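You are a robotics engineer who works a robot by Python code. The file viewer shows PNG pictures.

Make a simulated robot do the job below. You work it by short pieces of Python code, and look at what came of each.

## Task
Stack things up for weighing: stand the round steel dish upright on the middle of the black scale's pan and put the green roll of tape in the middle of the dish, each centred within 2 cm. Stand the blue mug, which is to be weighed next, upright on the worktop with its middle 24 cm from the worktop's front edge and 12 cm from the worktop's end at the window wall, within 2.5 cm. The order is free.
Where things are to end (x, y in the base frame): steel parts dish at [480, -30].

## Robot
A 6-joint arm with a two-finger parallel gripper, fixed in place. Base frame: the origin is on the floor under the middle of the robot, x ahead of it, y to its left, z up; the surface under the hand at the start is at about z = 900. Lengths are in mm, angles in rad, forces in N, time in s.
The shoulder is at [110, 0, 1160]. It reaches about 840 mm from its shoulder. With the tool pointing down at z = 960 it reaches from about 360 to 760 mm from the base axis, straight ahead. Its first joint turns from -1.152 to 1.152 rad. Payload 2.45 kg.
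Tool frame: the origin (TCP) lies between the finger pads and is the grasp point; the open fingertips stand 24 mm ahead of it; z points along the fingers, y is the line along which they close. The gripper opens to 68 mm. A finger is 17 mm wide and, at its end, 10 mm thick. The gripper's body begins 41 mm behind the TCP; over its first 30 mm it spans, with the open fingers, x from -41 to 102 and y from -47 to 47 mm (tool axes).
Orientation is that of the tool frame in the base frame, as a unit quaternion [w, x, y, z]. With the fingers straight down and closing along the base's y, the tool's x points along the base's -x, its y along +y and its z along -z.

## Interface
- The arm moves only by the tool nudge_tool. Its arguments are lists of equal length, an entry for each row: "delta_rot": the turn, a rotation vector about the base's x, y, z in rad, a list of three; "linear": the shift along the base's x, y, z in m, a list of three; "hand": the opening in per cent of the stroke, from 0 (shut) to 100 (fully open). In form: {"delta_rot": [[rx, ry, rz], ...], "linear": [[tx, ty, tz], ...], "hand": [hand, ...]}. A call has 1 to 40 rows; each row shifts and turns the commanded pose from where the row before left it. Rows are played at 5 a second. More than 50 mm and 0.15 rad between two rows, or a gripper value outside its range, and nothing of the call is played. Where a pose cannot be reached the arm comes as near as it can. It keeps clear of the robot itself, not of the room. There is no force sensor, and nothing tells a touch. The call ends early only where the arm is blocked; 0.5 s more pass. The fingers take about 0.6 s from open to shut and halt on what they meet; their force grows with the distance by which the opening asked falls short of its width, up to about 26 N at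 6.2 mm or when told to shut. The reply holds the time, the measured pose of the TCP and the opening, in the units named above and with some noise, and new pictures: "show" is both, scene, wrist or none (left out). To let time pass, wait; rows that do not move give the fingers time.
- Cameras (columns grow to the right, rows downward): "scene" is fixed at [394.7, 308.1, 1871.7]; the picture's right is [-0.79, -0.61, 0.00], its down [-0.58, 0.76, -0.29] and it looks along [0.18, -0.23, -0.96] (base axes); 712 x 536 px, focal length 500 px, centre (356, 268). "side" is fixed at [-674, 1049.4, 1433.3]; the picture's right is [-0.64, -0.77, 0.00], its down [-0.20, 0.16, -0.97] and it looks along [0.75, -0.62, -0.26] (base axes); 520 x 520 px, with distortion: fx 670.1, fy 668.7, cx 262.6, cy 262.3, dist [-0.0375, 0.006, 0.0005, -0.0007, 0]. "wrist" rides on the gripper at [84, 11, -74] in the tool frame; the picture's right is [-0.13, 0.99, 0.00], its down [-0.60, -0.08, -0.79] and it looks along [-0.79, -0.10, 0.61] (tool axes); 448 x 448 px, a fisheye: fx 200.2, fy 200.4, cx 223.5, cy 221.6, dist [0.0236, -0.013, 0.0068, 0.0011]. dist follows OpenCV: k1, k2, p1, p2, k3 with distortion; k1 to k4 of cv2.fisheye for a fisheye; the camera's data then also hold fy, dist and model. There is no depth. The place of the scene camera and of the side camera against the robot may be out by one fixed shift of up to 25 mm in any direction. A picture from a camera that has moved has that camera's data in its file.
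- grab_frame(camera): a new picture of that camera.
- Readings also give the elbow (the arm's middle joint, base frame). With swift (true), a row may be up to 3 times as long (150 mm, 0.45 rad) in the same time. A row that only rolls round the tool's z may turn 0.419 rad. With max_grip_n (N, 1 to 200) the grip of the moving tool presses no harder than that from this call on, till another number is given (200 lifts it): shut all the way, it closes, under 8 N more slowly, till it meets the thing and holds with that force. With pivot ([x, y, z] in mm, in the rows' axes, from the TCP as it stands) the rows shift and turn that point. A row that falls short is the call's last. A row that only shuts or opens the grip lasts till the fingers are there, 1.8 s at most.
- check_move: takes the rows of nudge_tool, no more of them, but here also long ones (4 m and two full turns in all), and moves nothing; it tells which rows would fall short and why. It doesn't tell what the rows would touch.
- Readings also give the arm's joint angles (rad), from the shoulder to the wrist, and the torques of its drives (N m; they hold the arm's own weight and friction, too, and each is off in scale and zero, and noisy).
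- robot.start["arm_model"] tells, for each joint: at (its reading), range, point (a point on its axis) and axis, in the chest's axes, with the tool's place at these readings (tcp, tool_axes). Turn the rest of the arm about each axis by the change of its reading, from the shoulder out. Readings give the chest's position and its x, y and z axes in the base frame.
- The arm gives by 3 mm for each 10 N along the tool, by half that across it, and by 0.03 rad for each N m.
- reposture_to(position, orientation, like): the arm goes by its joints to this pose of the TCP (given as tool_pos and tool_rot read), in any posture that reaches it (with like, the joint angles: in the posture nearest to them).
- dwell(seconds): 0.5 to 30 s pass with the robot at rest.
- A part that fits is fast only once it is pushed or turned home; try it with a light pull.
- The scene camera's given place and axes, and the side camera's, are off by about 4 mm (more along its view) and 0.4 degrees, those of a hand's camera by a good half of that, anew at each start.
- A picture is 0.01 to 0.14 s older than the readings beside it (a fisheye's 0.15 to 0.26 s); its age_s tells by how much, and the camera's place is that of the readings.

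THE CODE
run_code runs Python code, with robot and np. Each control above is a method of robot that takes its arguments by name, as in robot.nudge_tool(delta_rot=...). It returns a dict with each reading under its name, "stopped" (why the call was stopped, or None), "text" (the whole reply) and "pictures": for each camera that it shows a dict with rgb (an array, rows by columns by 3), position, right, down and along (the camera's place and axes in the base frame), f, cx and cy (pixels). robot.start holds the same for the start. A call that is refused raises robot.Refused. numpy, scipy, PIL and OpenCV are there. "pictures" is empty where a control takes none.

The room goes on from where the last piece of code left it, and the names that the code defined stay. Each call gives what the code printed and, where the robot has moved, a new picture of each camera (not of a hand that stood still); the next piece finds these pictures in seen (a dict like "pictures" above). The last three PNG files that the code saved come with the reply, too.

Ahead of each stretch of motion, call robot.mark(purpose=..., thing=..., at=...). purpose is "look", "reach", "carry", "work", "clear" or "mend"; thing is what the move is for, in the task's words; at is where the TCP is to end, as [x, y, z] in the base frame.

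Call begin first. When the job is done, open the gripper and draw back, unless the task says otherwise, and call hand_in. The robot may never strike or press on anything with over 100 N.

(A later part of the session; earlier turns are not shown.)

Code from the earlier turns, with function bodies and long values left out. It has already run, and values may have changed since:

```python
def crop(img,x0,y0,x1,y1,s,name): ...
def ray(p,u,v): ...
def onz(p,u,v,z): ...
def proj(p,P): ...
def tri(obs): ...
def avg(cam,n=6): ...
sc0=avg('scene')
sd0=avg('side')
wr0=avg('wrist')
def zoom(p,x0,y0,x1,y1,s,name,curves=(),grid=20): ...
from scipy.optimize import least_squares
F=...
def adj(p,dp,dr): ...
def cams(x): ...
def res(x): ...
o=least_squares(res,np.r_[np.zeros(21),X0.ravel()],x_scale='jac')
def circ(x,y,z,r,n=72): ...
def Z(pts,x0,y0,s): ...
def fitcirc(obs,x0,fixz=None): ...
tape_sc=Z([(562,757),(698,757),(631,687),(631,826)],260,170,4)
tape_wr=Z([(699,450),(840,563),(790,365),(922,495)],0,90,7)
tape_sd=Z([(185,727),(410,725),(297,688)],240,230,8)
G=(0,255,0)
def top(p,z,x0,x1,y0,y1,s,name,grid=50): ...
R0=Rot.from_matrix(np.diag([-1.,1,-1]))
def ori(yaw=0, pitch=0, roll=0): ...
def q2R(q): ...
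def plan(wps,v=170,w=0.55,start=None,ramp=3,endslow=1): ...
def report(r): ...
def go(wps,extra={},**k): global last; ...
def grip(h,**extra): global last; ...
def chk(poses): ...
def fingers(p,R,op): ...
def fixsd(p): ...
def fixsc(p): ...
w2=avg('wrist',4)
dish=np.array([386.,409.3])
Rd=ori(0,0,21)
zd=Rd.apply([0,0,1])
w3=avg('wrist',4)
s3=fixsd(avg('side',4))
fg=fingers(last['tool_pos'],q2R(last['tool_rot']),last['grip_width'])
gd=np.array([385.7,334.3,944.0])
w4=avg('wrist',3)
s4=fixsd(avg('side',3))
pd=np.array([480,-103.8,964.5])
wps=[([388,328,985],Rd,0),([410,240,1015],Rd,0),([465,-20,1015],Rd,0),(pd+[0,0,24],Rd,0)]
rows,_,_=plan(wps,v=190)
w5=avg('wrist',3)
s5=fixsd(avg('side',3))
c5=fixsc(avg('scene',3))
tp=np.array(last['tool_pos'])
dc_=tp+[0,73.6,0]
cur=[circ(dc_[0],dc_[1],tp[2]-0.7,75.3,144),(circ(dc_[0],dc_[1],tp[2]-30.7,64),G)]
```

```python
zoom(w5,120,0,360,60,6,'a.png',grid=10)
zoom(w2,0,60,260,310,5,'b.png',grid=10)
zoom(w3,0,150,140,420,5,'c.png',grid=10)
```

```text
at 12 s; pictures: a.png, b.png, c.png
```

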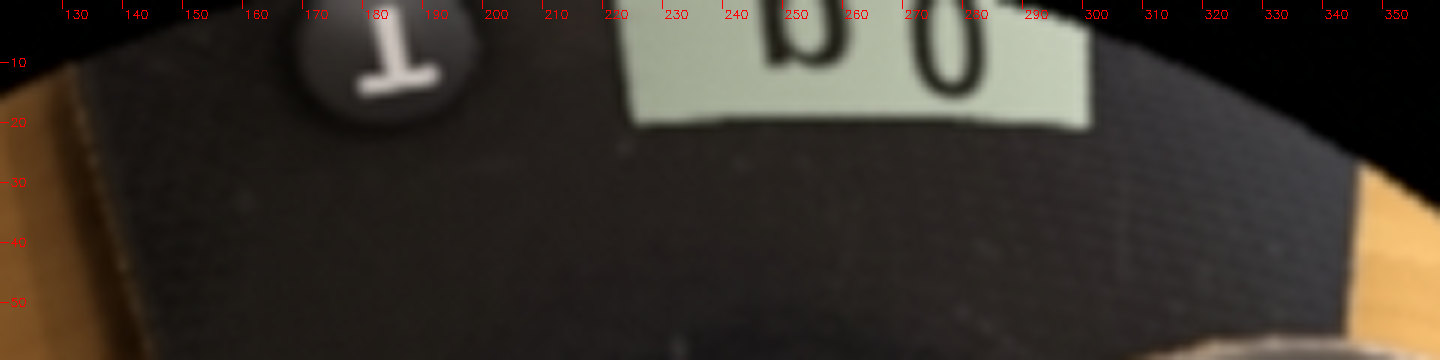

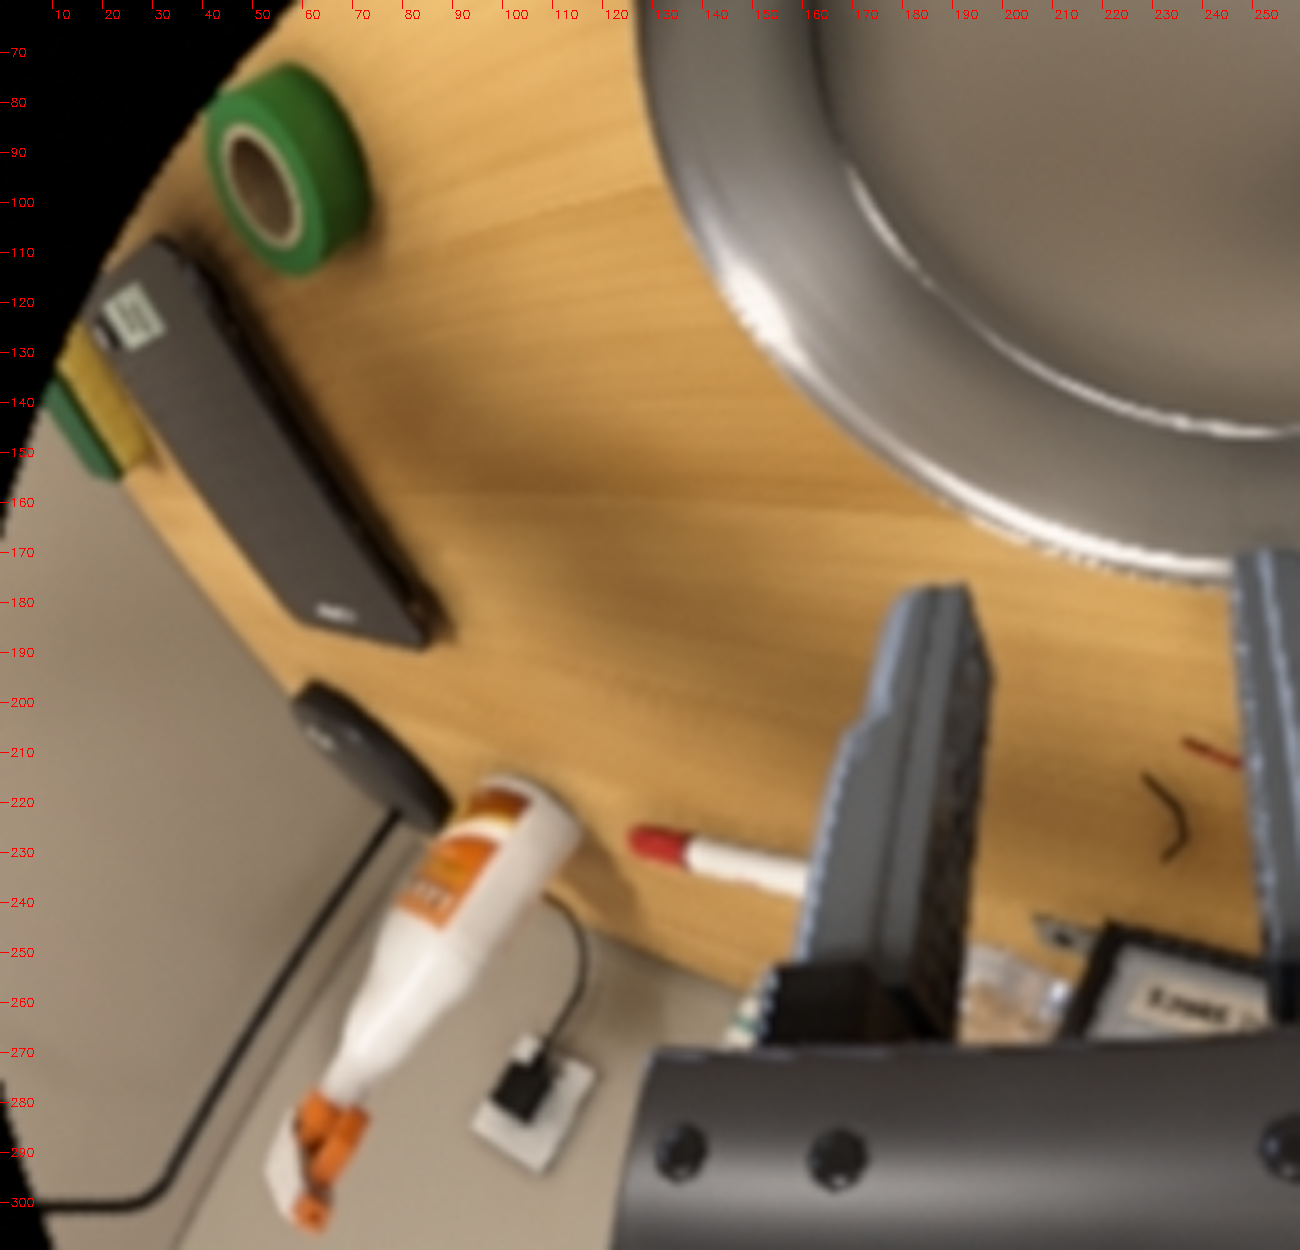

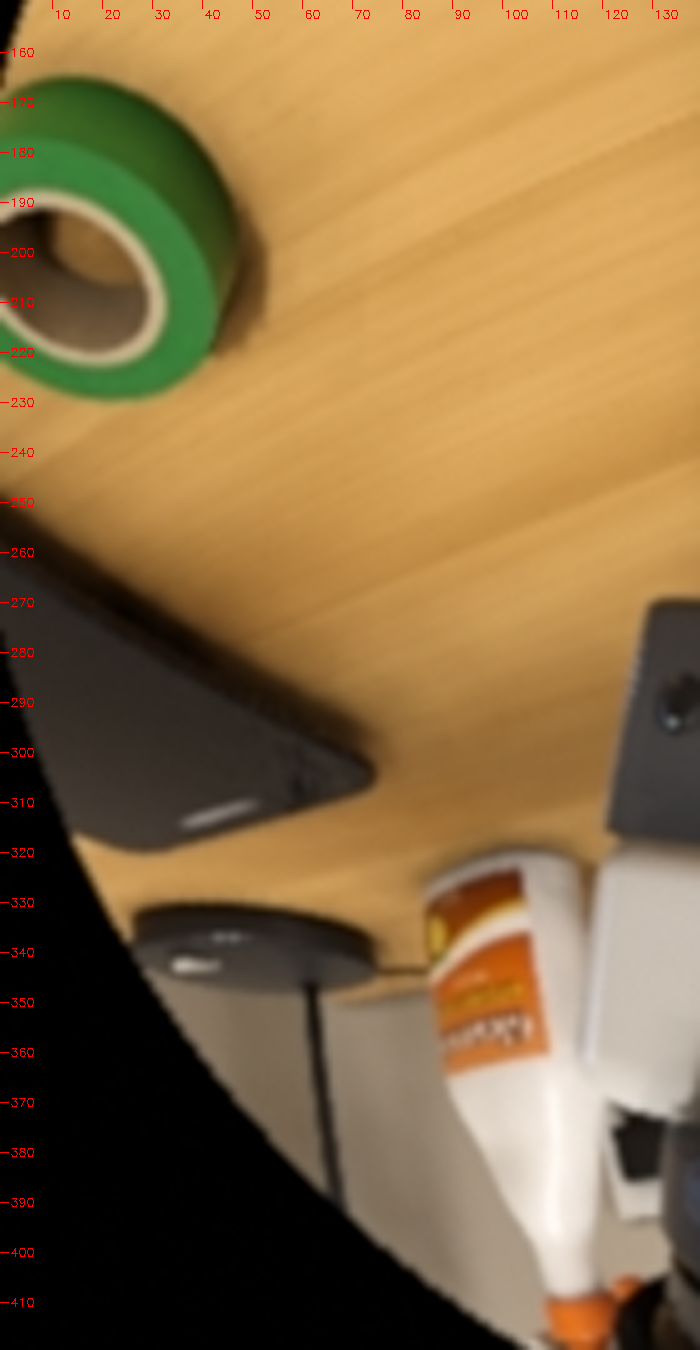

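```python
z1=lambda a,b,x0,y0,s:Z([(a,b)],x0,y0,s)[0]
F2={k:dict(v) for k,v in F.items()}
F2['tape'].update(w2=z1(264,186,0,60,5),w3=z1(72,277,0,150,5))
F2['disp'].update(w2=z1(133,316,0,60,5))
F2['logo'].update(w2=z1(336,612,0,60,5),w3=z1(220,814,0,150,5))
F2['switch'].update(w2=z1(320,737,0,60,5),w3=z1(193,966,0,150,5))
F2['marker'].update(w2=z1(687,852,0,60,5))
F2['r1'].update(w2=z1(1184,742,0,60,5),w5=z1(1193,448,120,20,4))
F2['r2'].update(w3=z1(572,769,140,20,4),w5=z1(1221,432,120,20,4))
F2['b1'].update(w2=z1(1163,861,0,60,5),w5=z1(1150,533,120,20,4))
F2['b2'].update(w2=z1(1143,773,0,60,5),w5=z1(1174,478,120,20,4))
F2['dA']=dict(sc=(469.1,263.9),wr=(52.9,187.3),w5=z1(634,126,120,0,6))
F2['dB']=dict(sc=(451.4,287.4),wr=(68.6,182.1),w5=z1(1091,129,120,0,6))
F2['hole']=dict(sc=(224.3,329.6),w2=z1(1064,937,0,60,5),w5=z1(1108,664,120,20,4))
WV=dict(wr=wr0,w2=w2,w3=w3,w5=w5)
def adjw(p,dp,dr):
    Rc=np.array([p['right'],p['down'],p['along']]).T
    return adj(p,Rc@dp,Rc@dr)
def bundle(F2,WV):
    names=list(F2);wk=list(WV);nw=len(wk)
    def cams(x):
        D=dict(sc=adj(sc0,x[0:3]+x[3:6],x[6:9]),sd=adj(sd0,x[0:3]+x[9:12],x[12:15]))
        for i,k in enumerate(wk):
            e=x[21+6*i:27+6*i];D[k]=adjw(WV[k],x[15:18]+e[:3],x[18:21]+e[3:])
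        return D
    n0=21+6*nw;x0=np.r_[o.x[:15],np.zeros(n0-15)];D=cams(x0)
    X0=np.array([tri([(D[c],*uv) for c,uv in F2[n].items()])[0] for n in names])
    def res(x):
        D=cams(x);X=x[n0:].reshape(-1,3);r=[]
        for i,n in enumerate(names):
            for c,uv in F2[n].items(): r+=list((proj(D[c],X[i])[0]-uv)/0.6)
        r+=list(x[0:3]/14)+list(x[3:6]/3)+list(x[6:9]/.005)+list(x[9:12]/3)+list(x[12:15]/.005)+list(x[15:18]/1.5)+list(x[18:21]/.003)
        e=x[21:n0].reshape(-1,6);r+=list(e[:,:3].ravel()/.7)+list(e[:,3:].ravel()/.003)
        return np.array(r)
    s=least_squares(res,np.r_[x0,X0.ravel()],x_scale='jac',loss='soft_l1')
    print(s.cost,'\n',s.x[:21].reshape(-1,3))
    D=cams(s.x)
    for n,X in zip(names,s.x[n0:].reshape(-1,3)): print(n,X.round(1),{c:round(float(np.linalg.norm(proj(D[c],X)[0]-uv)),1) for c,uv in F2[n].items()})
    return s,D
o2,D=bundle(F2,WV)
for n,(u,v) in dict(corner_front=(573,184.7),corner_back=(346.7,39.5),edge=(330,530),edge2=(497,297),back=(130,270)).items():
    print(n,onz(D['sc'],u,v,900))
```

```text
35.27316623945668 
 [[-15.499    1.7727 -11.3527]
 [ -0.0851  -0.6476  -0.1212]
 [  0.       0.0005   0.0007]
 [ -0.3954   0.7347  -0.2851]
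 [  0.004    0.0008  -0.0002]
 [  0.7102  -0.1148   0.1378]
 [ -0.002   -0.0006  -0.0003]]
tape [357.1 149.5 920. ] {'sc': 0.1, 'wr': 0.4, 'sd': 0.3, 'w2': 0.3, 'w3': 0.1}
disp [372.1 -32.2 920. ] {'sc': 0.1, 'wr': 0.1, 'sd': 0.1, 'w2': 0.1}
T [372.3 -85.5 924. ] {'sc': 0.0, 'wr': 0.0}
logo [549.1 -31.1 919.4] {'sc': 0.3, 'wr': 0.2, 'sd': 0.5, 'w2': 0.2, 'w3': 0.2}
switch [ 683.2 -233.2  928.7] {'sc': 0.4, 'wr': 0.2, 'sd': 0.2, 'w2': 0.2, 'w3': 0.4}
marker [691.8 136.1 912.2] {'sc': 2.0, 'wr': 0.0, 'sd': 0.2, 'w2': 0.6}
r1 [551.  389.5 902.8] {'sc': 0.1, 'wr': 0.5, 'sd': 0.2, 'w2': 0.7, 'w5': 0.7}
r2 [542.1 428.2 902.3] {'sc': 0.6, 'wr': 0.5, 'sd': 0.4, 'w3': 0.2, 'w5': 0.3}
b1 [608.5 378.4 903.1] {'sc': 0.2, 'wr': 0.3, 'sd': 0.3, 'w2': 1.0, 'w5': 0.4}
b2 [568.9 376.1 903.2] {'sc': 0.1, 'wr': 0.1, 'sd': 0.2, 'w2': 0.1, 'w5': 0.3}
glue [859.3  98.  998.2] {'sc': 0.1, 'sd': 0.1}
cap [ 740.2  293.6 1118.1] {'sc': 0.2, 'sd': 0.3}
dA [384.9 -62.7 921.7] {'sc': 0.5, 'wr': 0.3, 'w5': 0.1}
dB [384.9  -1.5 920.8] {'sc': 0.2, 'wr': 0.1, 'w5': 0.1}
hole [682.5 330.4 906.6] {'sc': 0.4, 'w2': 1.7, 'w5': 9.3}
corner_front [ 308.193  -351.7204  900.    ]
corner_back [ 917.8631 -353.7113  900.    ]
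edge [304.9262 478.2003 900.    ]
edge2 [302.2465 -47.431  900.    ]
back [915.4689 355.7517 900.    ]
at 12 s; pictures: none, as the robot has not moved
```

```python
def fixsd(p): return adj(p,o2.x[0:3]+o2.x[9:12],o2.x[12:15])
def fixsc(p): return adj(p,o2.x[0:3]+o2.x[3:6],o2.x[6:9])
def fixw(p): return adjw(p,o2.x[15:18],o2.x[18:21])
pd=np.array([480.3,-103.8,962.2])
robot.mark(purpose='carry',thing='round steel dish',at=pd.tolist())
go([(pd,Rd,0)],v=45,ramp=1.5,endslow=1.6)
w6=fixw(avg('wrist',3));s6=fixsd(avg('side',3));c6=fixsc(avg('scene',3))
cur=[circ(480,-30,961.5,75.3,144),(circ(480,-30,931.5,64),G)]
zoom(s6,230,220,380,330,8,'b.png',cur)
zoom(c6,340,170,520,330,6,'c.png',cur)
```

```text
5 rows
t 13.9 stopped None pos [480.1, -104.3, 963.9] err [-0.2 -0.5  1.7] rot err [ 0.002 -0.002  0.002] grip 2.4 
q [0.424, 0.597, 0.0, 1.995, 0.492, 0.768, -0.819] tau [0.07, -9.62, 0.21, -3.82, 0.44, 0.62, -0.04]
at 14 s; pictures: scene, wrist, side, b.png, c.png
```

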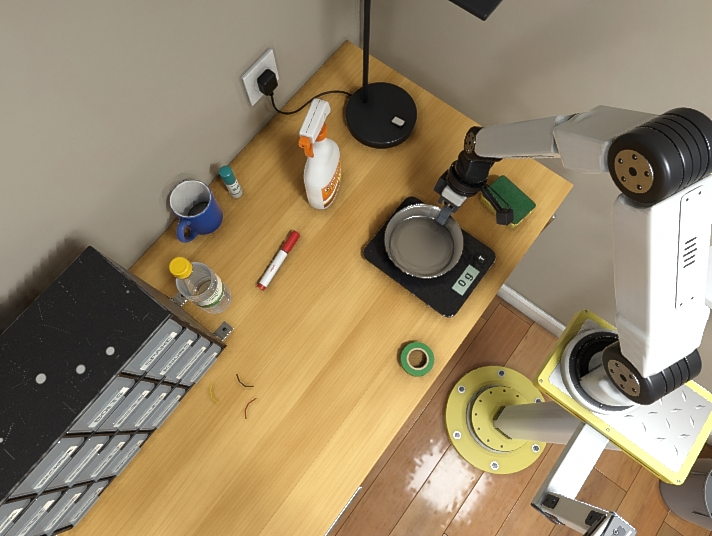

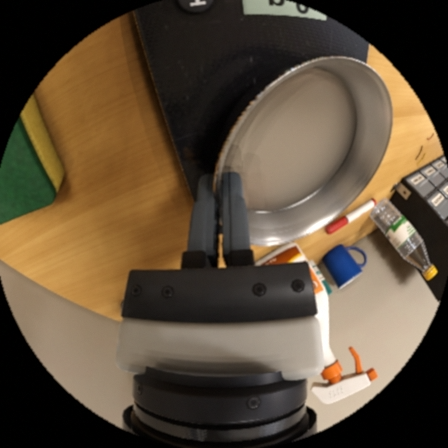

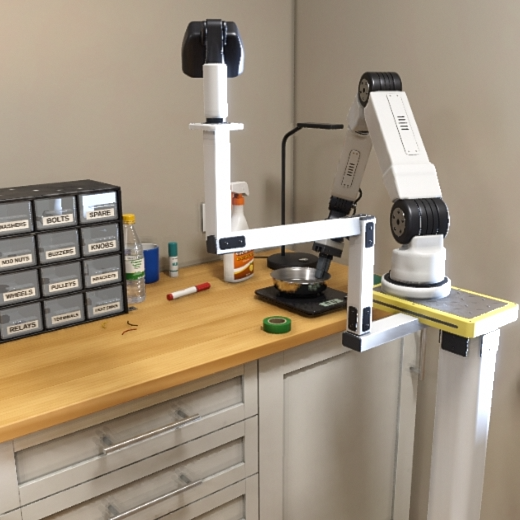

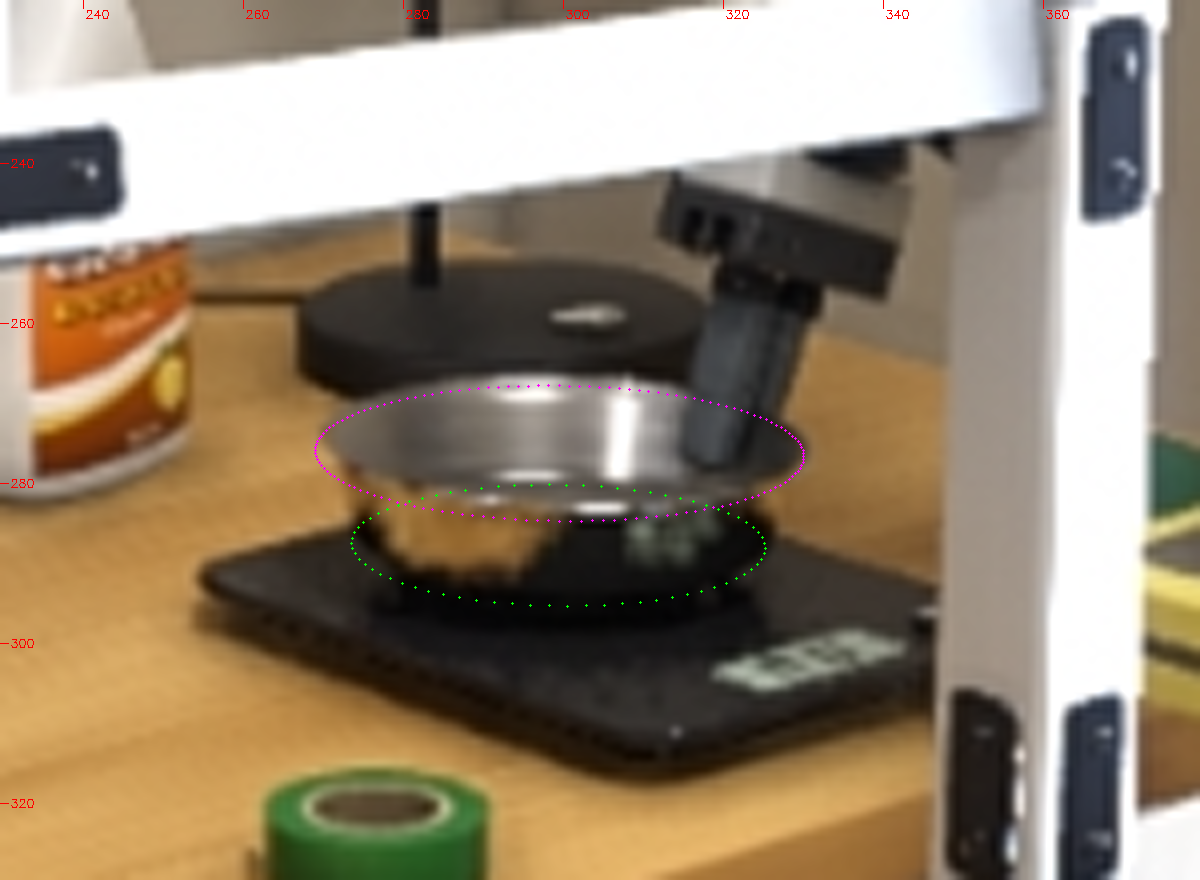

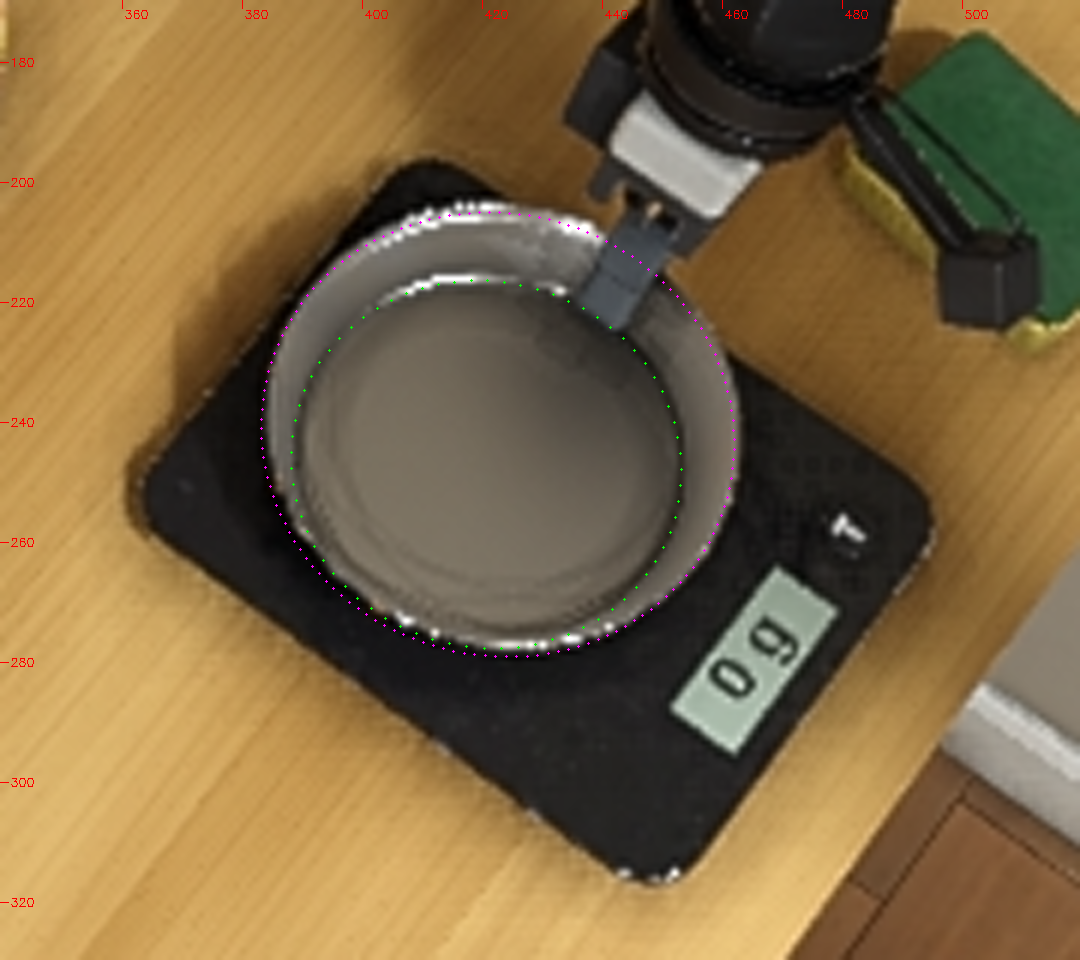

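```python
pd=np.array([480.3,-103.6,959.8])
robot.mark(purpose='carry',thing='round steel dish',at=pd.tolist())
go([(pd,Rd,0)],v=30,ramp=1)
robot.mark(purpose='clear',thing='round steel dish',at=pd.tolist())
grip(36)
c7=fixsc(avg('scene',3))
zoom(c7,340,170,520,330,6,'c.png',cur)
```

```text
1 rows
t 14.3 stopped None pos [480.6, -104.2, 961.4] err [ 0.3 -0.6  1.6] rot err [ 0.002 -0.     0.002] grip 2.4 
q [0.426, 0.602, 0.0, 1.993, 0.494, 0.766, -0.822] tau [0.27, -9.2, 0.17, -3.71, 0.41, 0.45, -0.05]
t 14.9 stopped None pos [479.1, -102.7, 961.0] err [-1.2  0.9  1.2] rot err [ 0.002 -0.     0.002] grip 24.5 
q [0.426, 0.604, 0.0, 1.991, 0.496, 0.764, -0.824] tau [0.18, -8.37, 0.14, -3.01, 0.21, 0.32, -0.08]
at 15 s; pictures: scene, wrist, side, c.png
```

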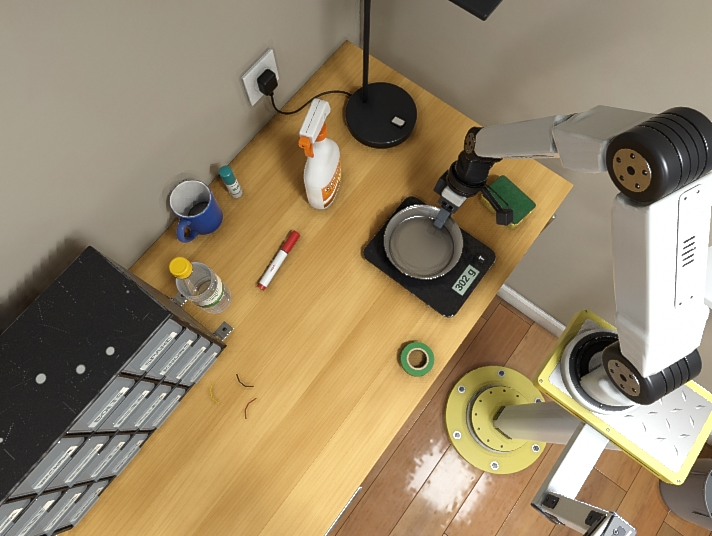

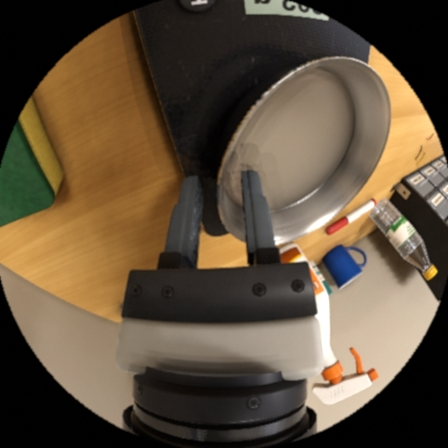

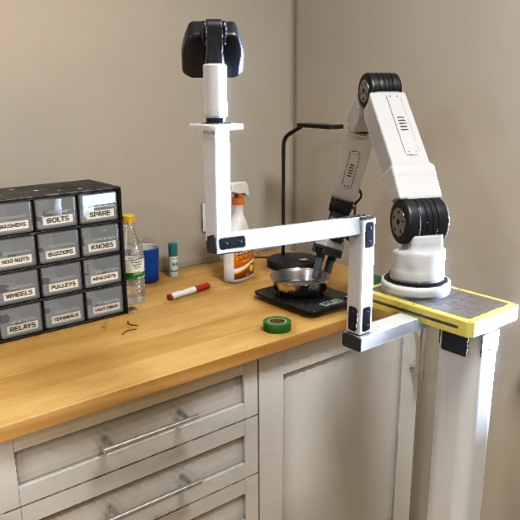

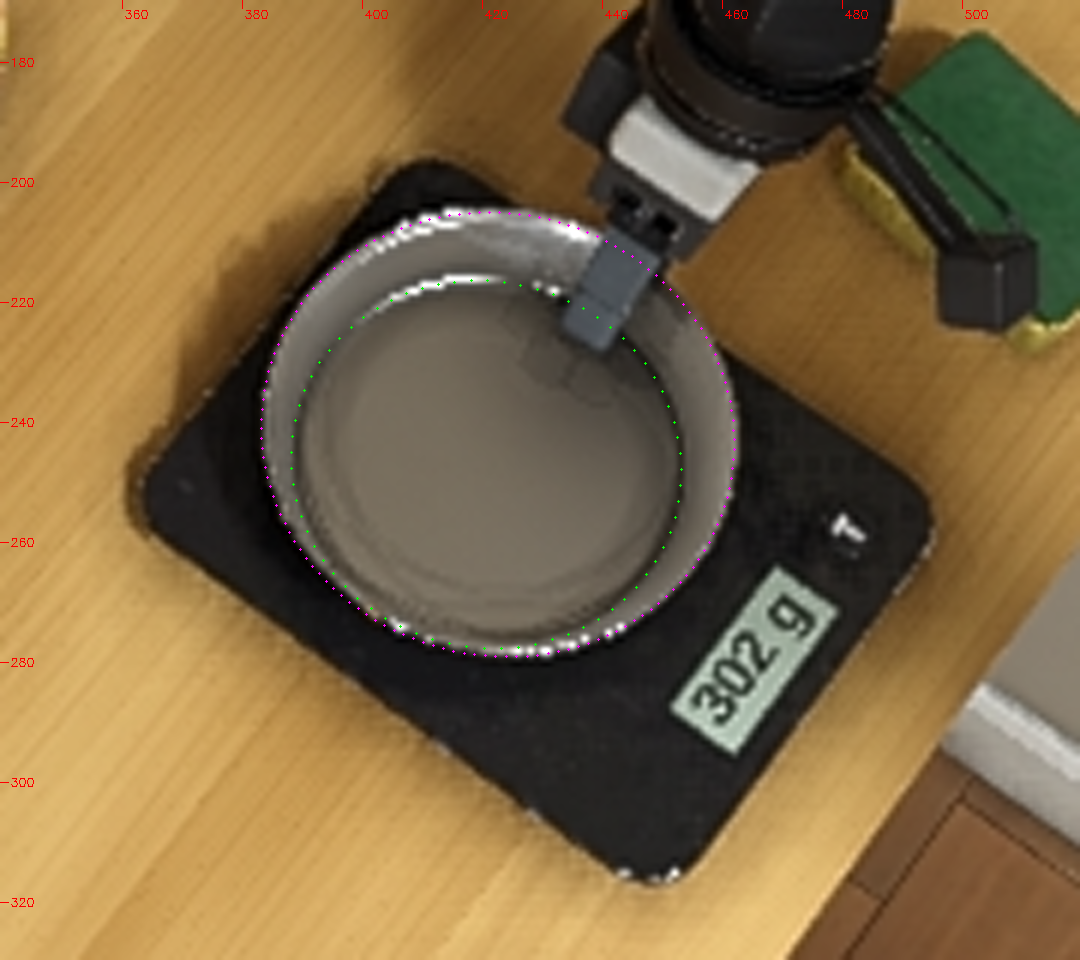

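```python
t3=Z([(110,401),(217,305),(25,139),(190,368),(30,380),(130,175)],0,150,5)
t2=Z([(206,135),(295,277),(327,230),(232,90),(235,220)],0,60,5)
print('tape outer',fitcirc([(D['w3'],t3),(D['w2'],t2),(D['sc'],tape_sc),(D['wr'],tape_wr),(D['sd'],tape_sd)],[357,149,920,31]))
print('tape outer, w3 only',fitcirc([(D['w3'],t3)],[357,149,920,31],fixz=920))
h3=Z([(150,298),(95,352),(45,208),(20,325),(115,235)],0,150,5)
print('hole',fitcirc([(D['w3'],h3)],[357,149,920,16],fixz=920))
tape=np.array([357.1,149.5])
w_a=[(pd-zd*42,Rd,36),([470,-85,1030],ori(0,0,14),60),([385,100,1015],ori(0,0,2),100),([*tape,968],R0,100)]
rows,_,_=plan(w_a,v=190);print(robot.check_move(**rows)['text'])
```

```text
tape outer (array([357.4, 149.1, 920.6,  30.9]), np.float64(0.59))
tape outer, w3 only (array([357.5, 147.7, 921.9,  30.8]), np.float64(0.46))
hole (array([357.8, 147.4, 920. ,  17.5]), np.float64(0.34))
every row is in reach
at 15 s; pictures: scene, wrist, side
```

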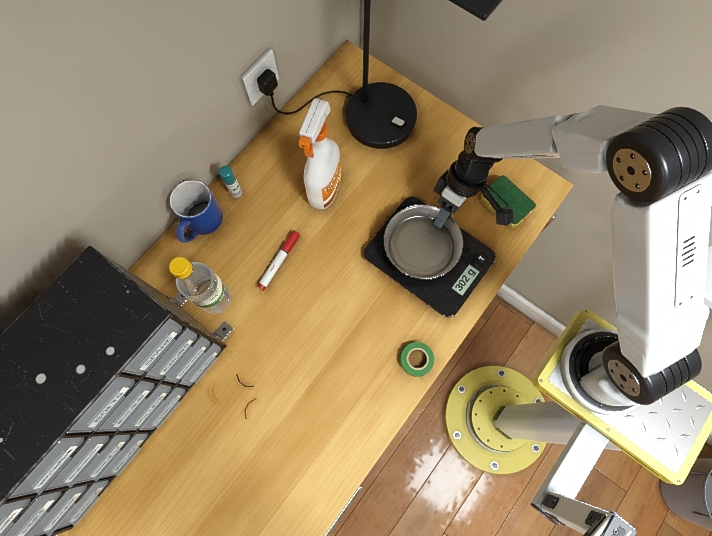

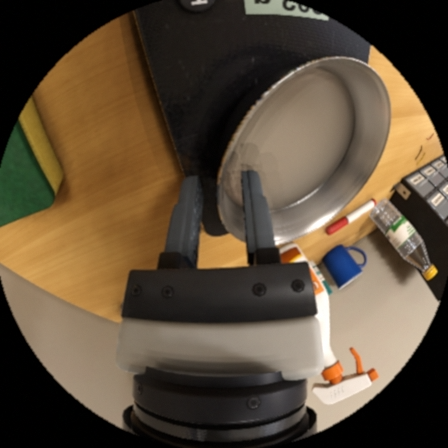

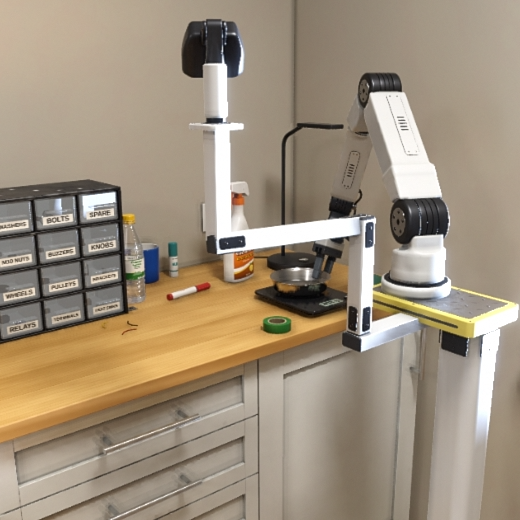

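```python
tape=np.array([357.4,148.8])
robot.mark(purpose='clear',thing='round steel dish',at=(pd-zd*50).tolist())
go([(pd-zd*50,Rd,36)],v=150,ramp=1.5)
robot.mark(purpose='reach',thing='green roll of tape',at=[*tape,928])
go([([455,-50,1025],ori(0,0,14),65),([380,105,1008],ori(0,0,2),100),([*tape,962],R0,100)],v=190,ramp=2.5)
w8=fixw(avg('wrist',4));s8=fixsd(avg('side',3))
fg=fingers(last['tool_pos'],q2R(last['tool_rot']),last['grip_width'])
cur=[circ(*tape,920.3,30.9),(circ(*tape,920.3,17.5),(0,0,255)),(fg,(255,0,0))]
zoom(w8,120,70,330,250,6,'a.png',cur,grid=10)
zoom(s8,230,250,330,350,8,'b.png',cur)
```

```text
4 rows
t 16.1 stopped None pos [479.4, -120.5, 1005.9] err [-0.9  1.  -0.6] rot err [ 0.004 -0.     0.002] grip 24.5 
q [0.463, 0.503, 0.0, 1.97, 0.433, 0.885, -0.775] tau [-0.21, -8.78, 0.27, -3.69, 0.18, 0.26, 0.02]
11 rows
t 18.8 stopped None pos [357.8, 149.5, 961.7] err [ 0.4  0.7 -0.3] rot err [0.004 0.002 0.004] grip 66.6 
q [-0.539, 0.353, 0.0, 2.412, 0.005, 0.379, 0.531] tau [-0.04, -6.32, 0.18, -2.25, 0.09, 0.03, -0.06]
at 19 s; pictures: scene, wrist, side, a.png, b.png
```

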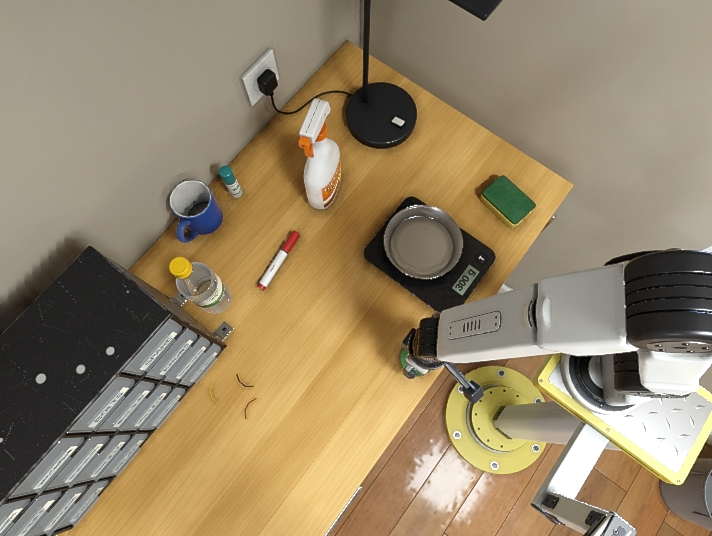

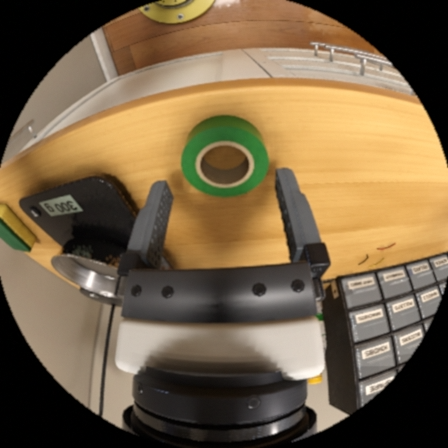

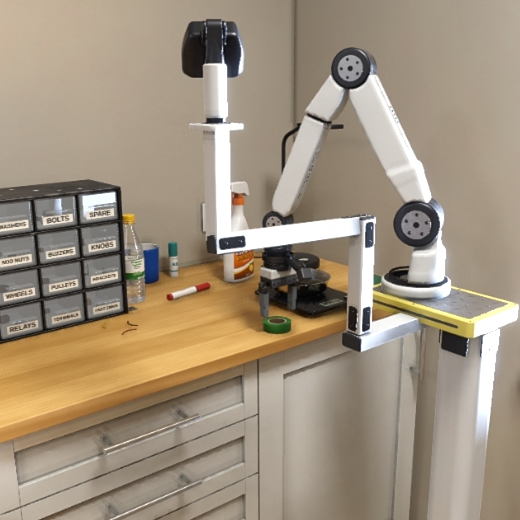

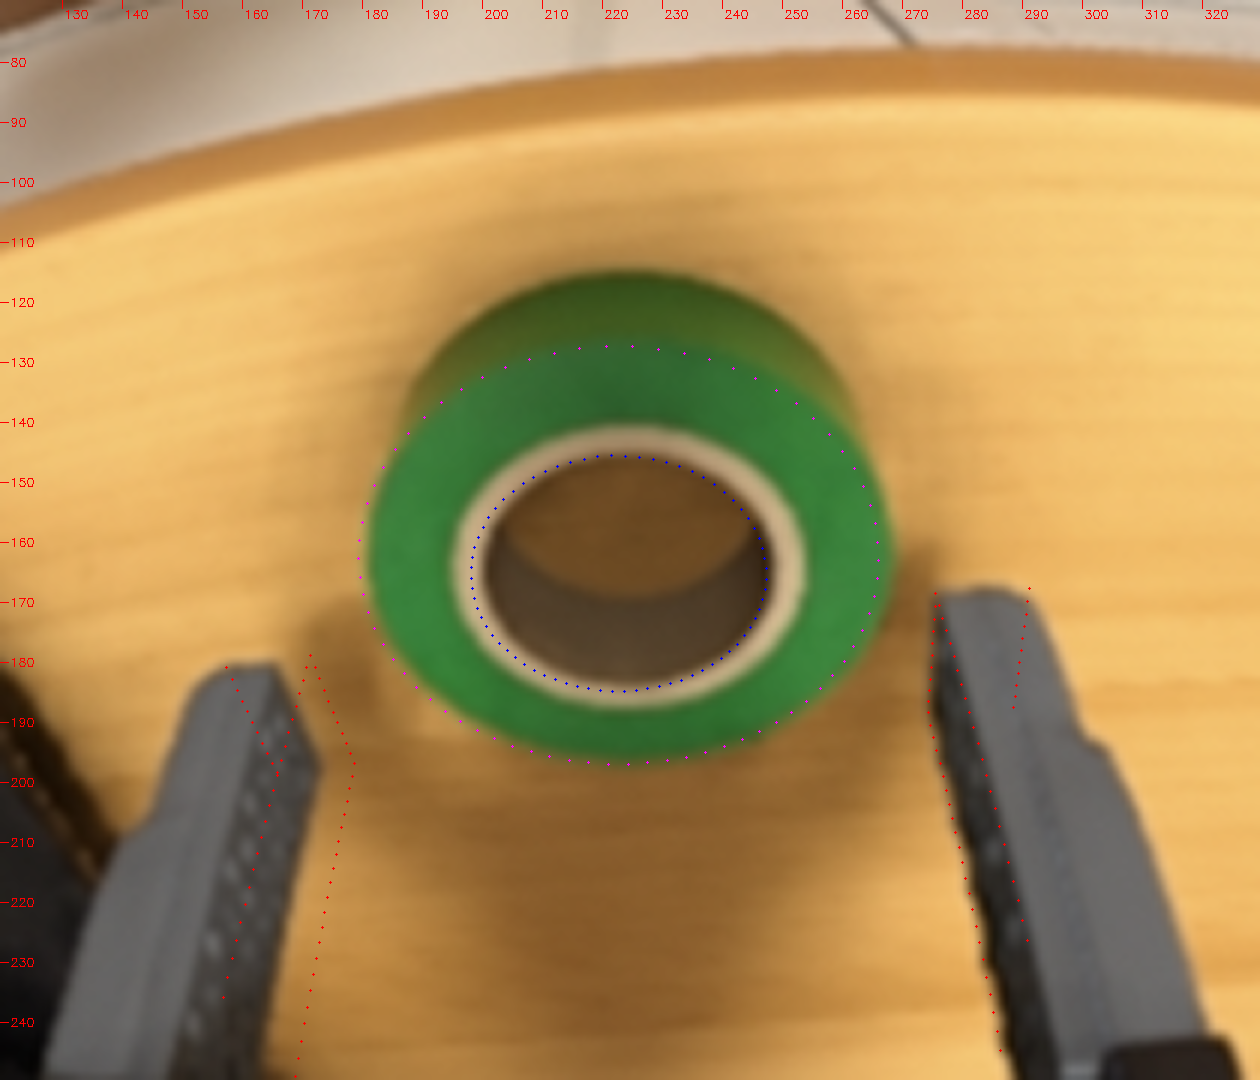

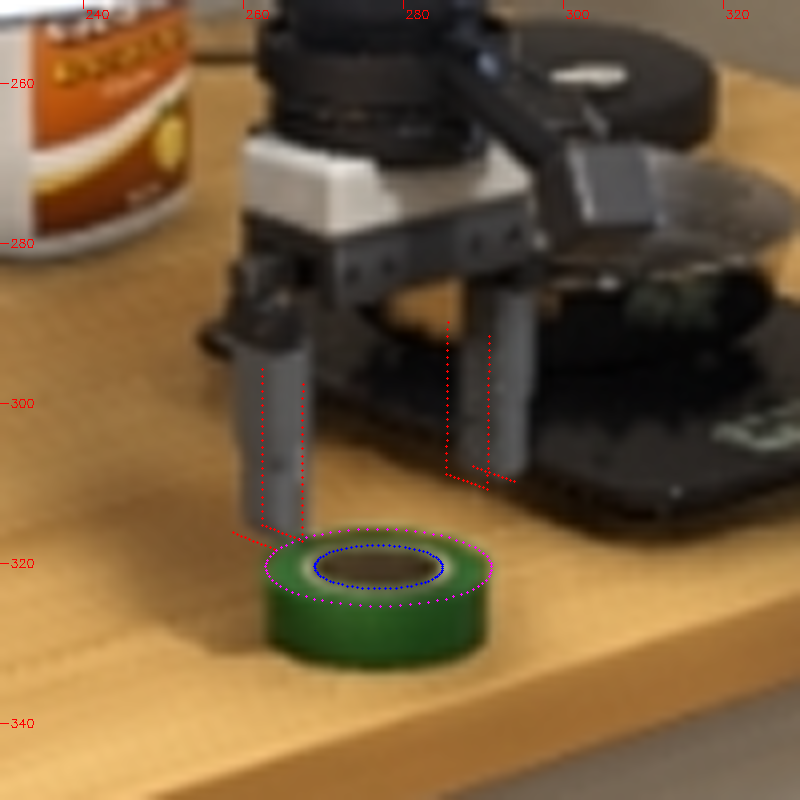

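```python
gt=np.array([357.0,151.0,929.5])
robot.mark(purpose='reach',thing='green roll of tape',at=gt.tolist())
go([([357.0,150.9,950],R0,100),(gt,R0,100)],v=60,ramp=1.5)
if last['stopped'] is None and abs(last['tool_pos'][2]-gt[2])<2.5:
    grip(0,max_grip_n=15)
w9=fixw(avg('wrist',3));s9=fixsd(avg('side',3))
zoom(w9,120,70,330,270,5,'a.png',grid=10)
zoom(s9,230,250,330,350,8,'b.png')
```

```text
5 rows
t 20.3 stopped None pos [356.7, 151.6, 929.1] err [-0.3  0.6 -0.4] rot err [0.004 0.002 0.004] grip 66.6 
q [-0.548, 0.473, 0.0, 2.395, 0.01, 0.276, 0.534] tau [0.02, -6.55, 0.14, -2.02, 0.02, -0.04, -0.05]
t 21.1 stopped None pos [356.7, 151.6, 929.0] err [-0.3  0.6 -0.5] rot err [0.004 0.002 0.004] grip 60.8 
q [-0.548, 0.473, 0.0, 2.395, 0.01, 0.276, 0.534] tau [-0.19, -7.0, 0.13, -2.09, -0.01, 0.04, 0.01]
at 21 s; pictures: scene, wrist, side, a.png, b.png
```

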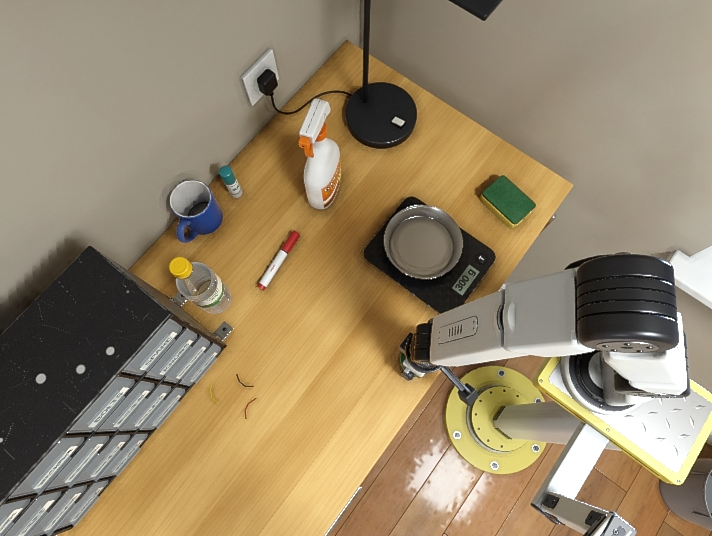

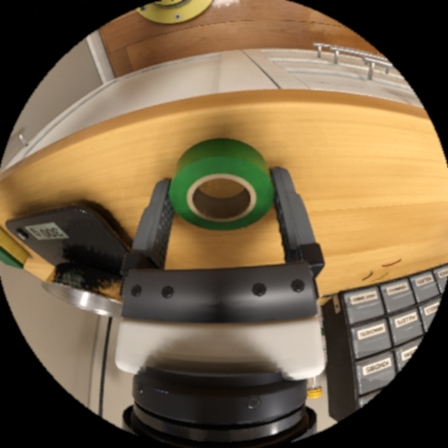

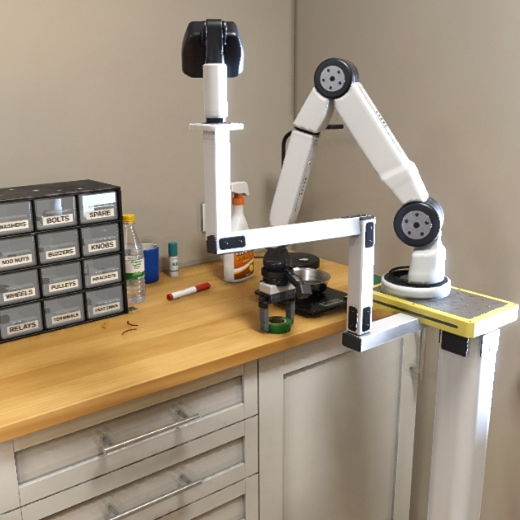

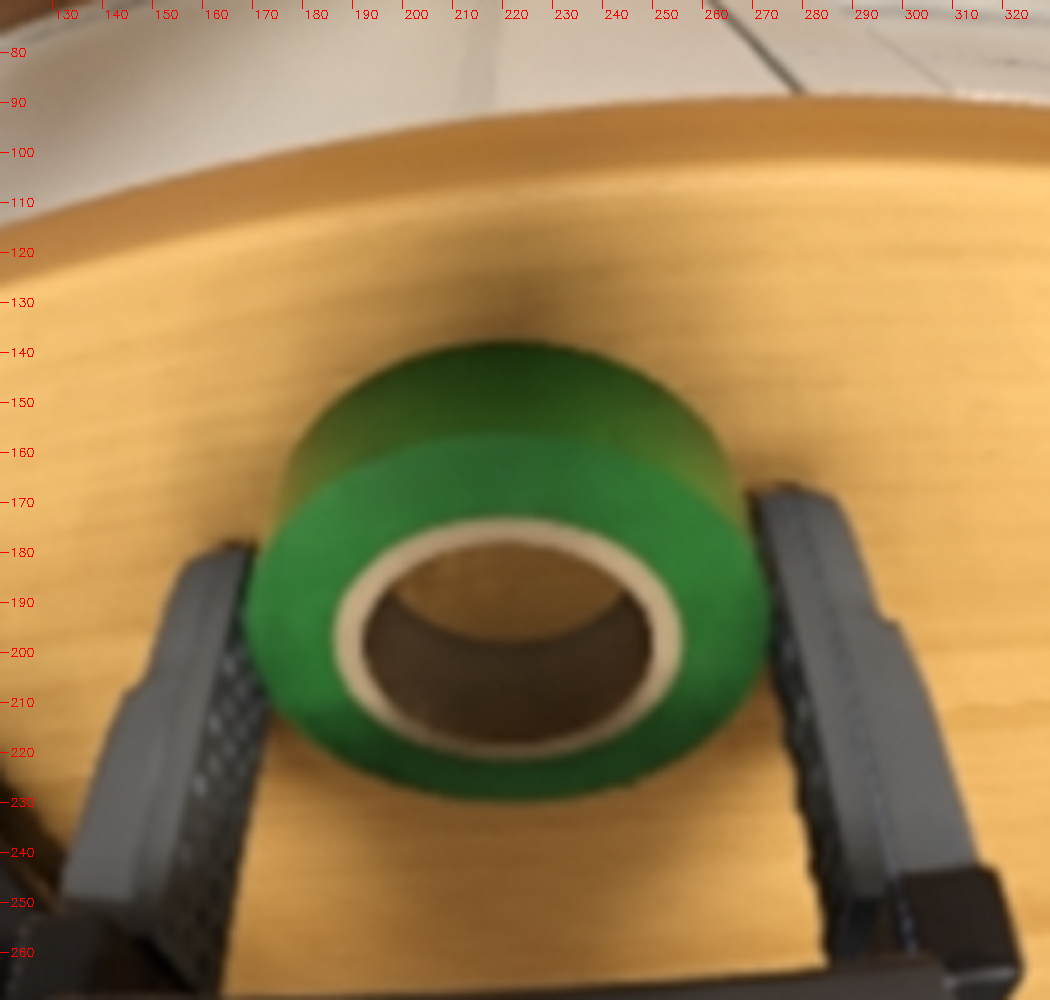

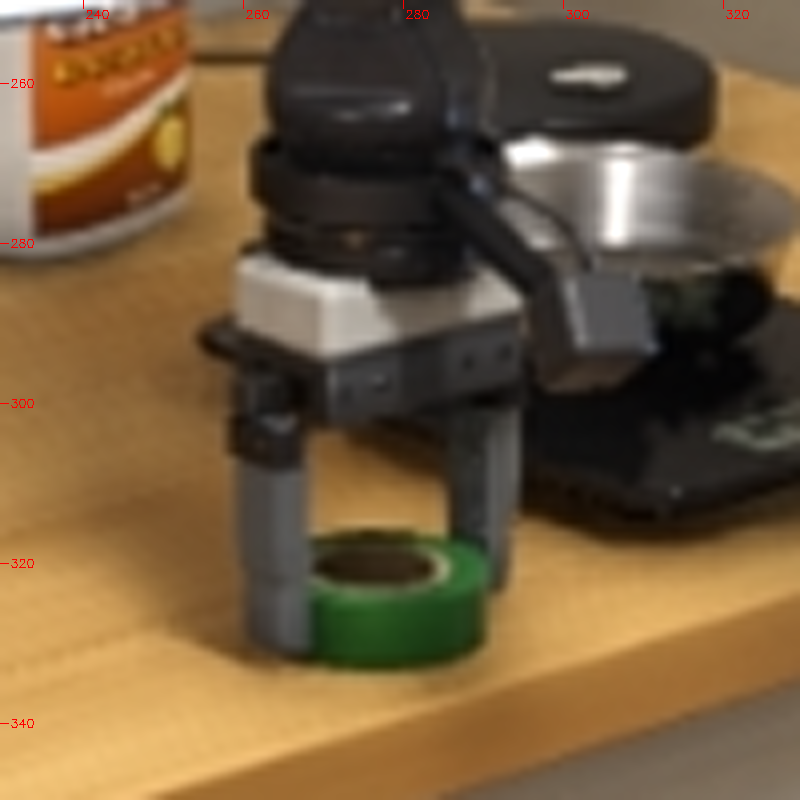

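```python
pt=np.array([479.8,-30.3,959.0])
wps=[([360,147,975],R0,0),([395,100,1018],R0,0),([468,-15,1016],R0,0),(pt+[0,0,28],R0,0),(pt+[0,0,10],R0,0)]
rows,_,_=plan(wps,v=160);print(robot.check_move(**rows)['text'])
robot.mark(purpose='carry',thing='green roll of tape',at=pt.tolist())
go(wps,v=160,endslow=1.3)
w10=fixw(avg('wrist',3));s10=fixsd(avg('side',3));c10=fixsc(avg('scene',3))
tp=np.array(last['tool_pos'])
cur=[circ(479.7,-30.3,961.5,75.3,144),(circ(479.7,-30.3,931.5,64),G),(circ(tp[0],tp[1],tp[2]-8.7,30.9),(255,0,0))]
zoom(w10,70,50,380,310,4,'a.png',cur)
zoom(s10,230,220,380,330,8,'b.png',cur)
```

```text
every row is in reach
14 rows
t 24.2 stopped None pos [480.2, -29.4, 969.7] err [0.4 0.9 0.7] rot err [0.004 0.002 0.004] grip 60.8 
q [0.08, 0.483, 0.0, 2.124, 0.002, 0.538, -0.086] tau [-0.15, -8.15, 0.38, -3.31, 0.05, 0.02, 0.0]
at 24 s; pictures: scene, wrist, side, a.png, b.png
```

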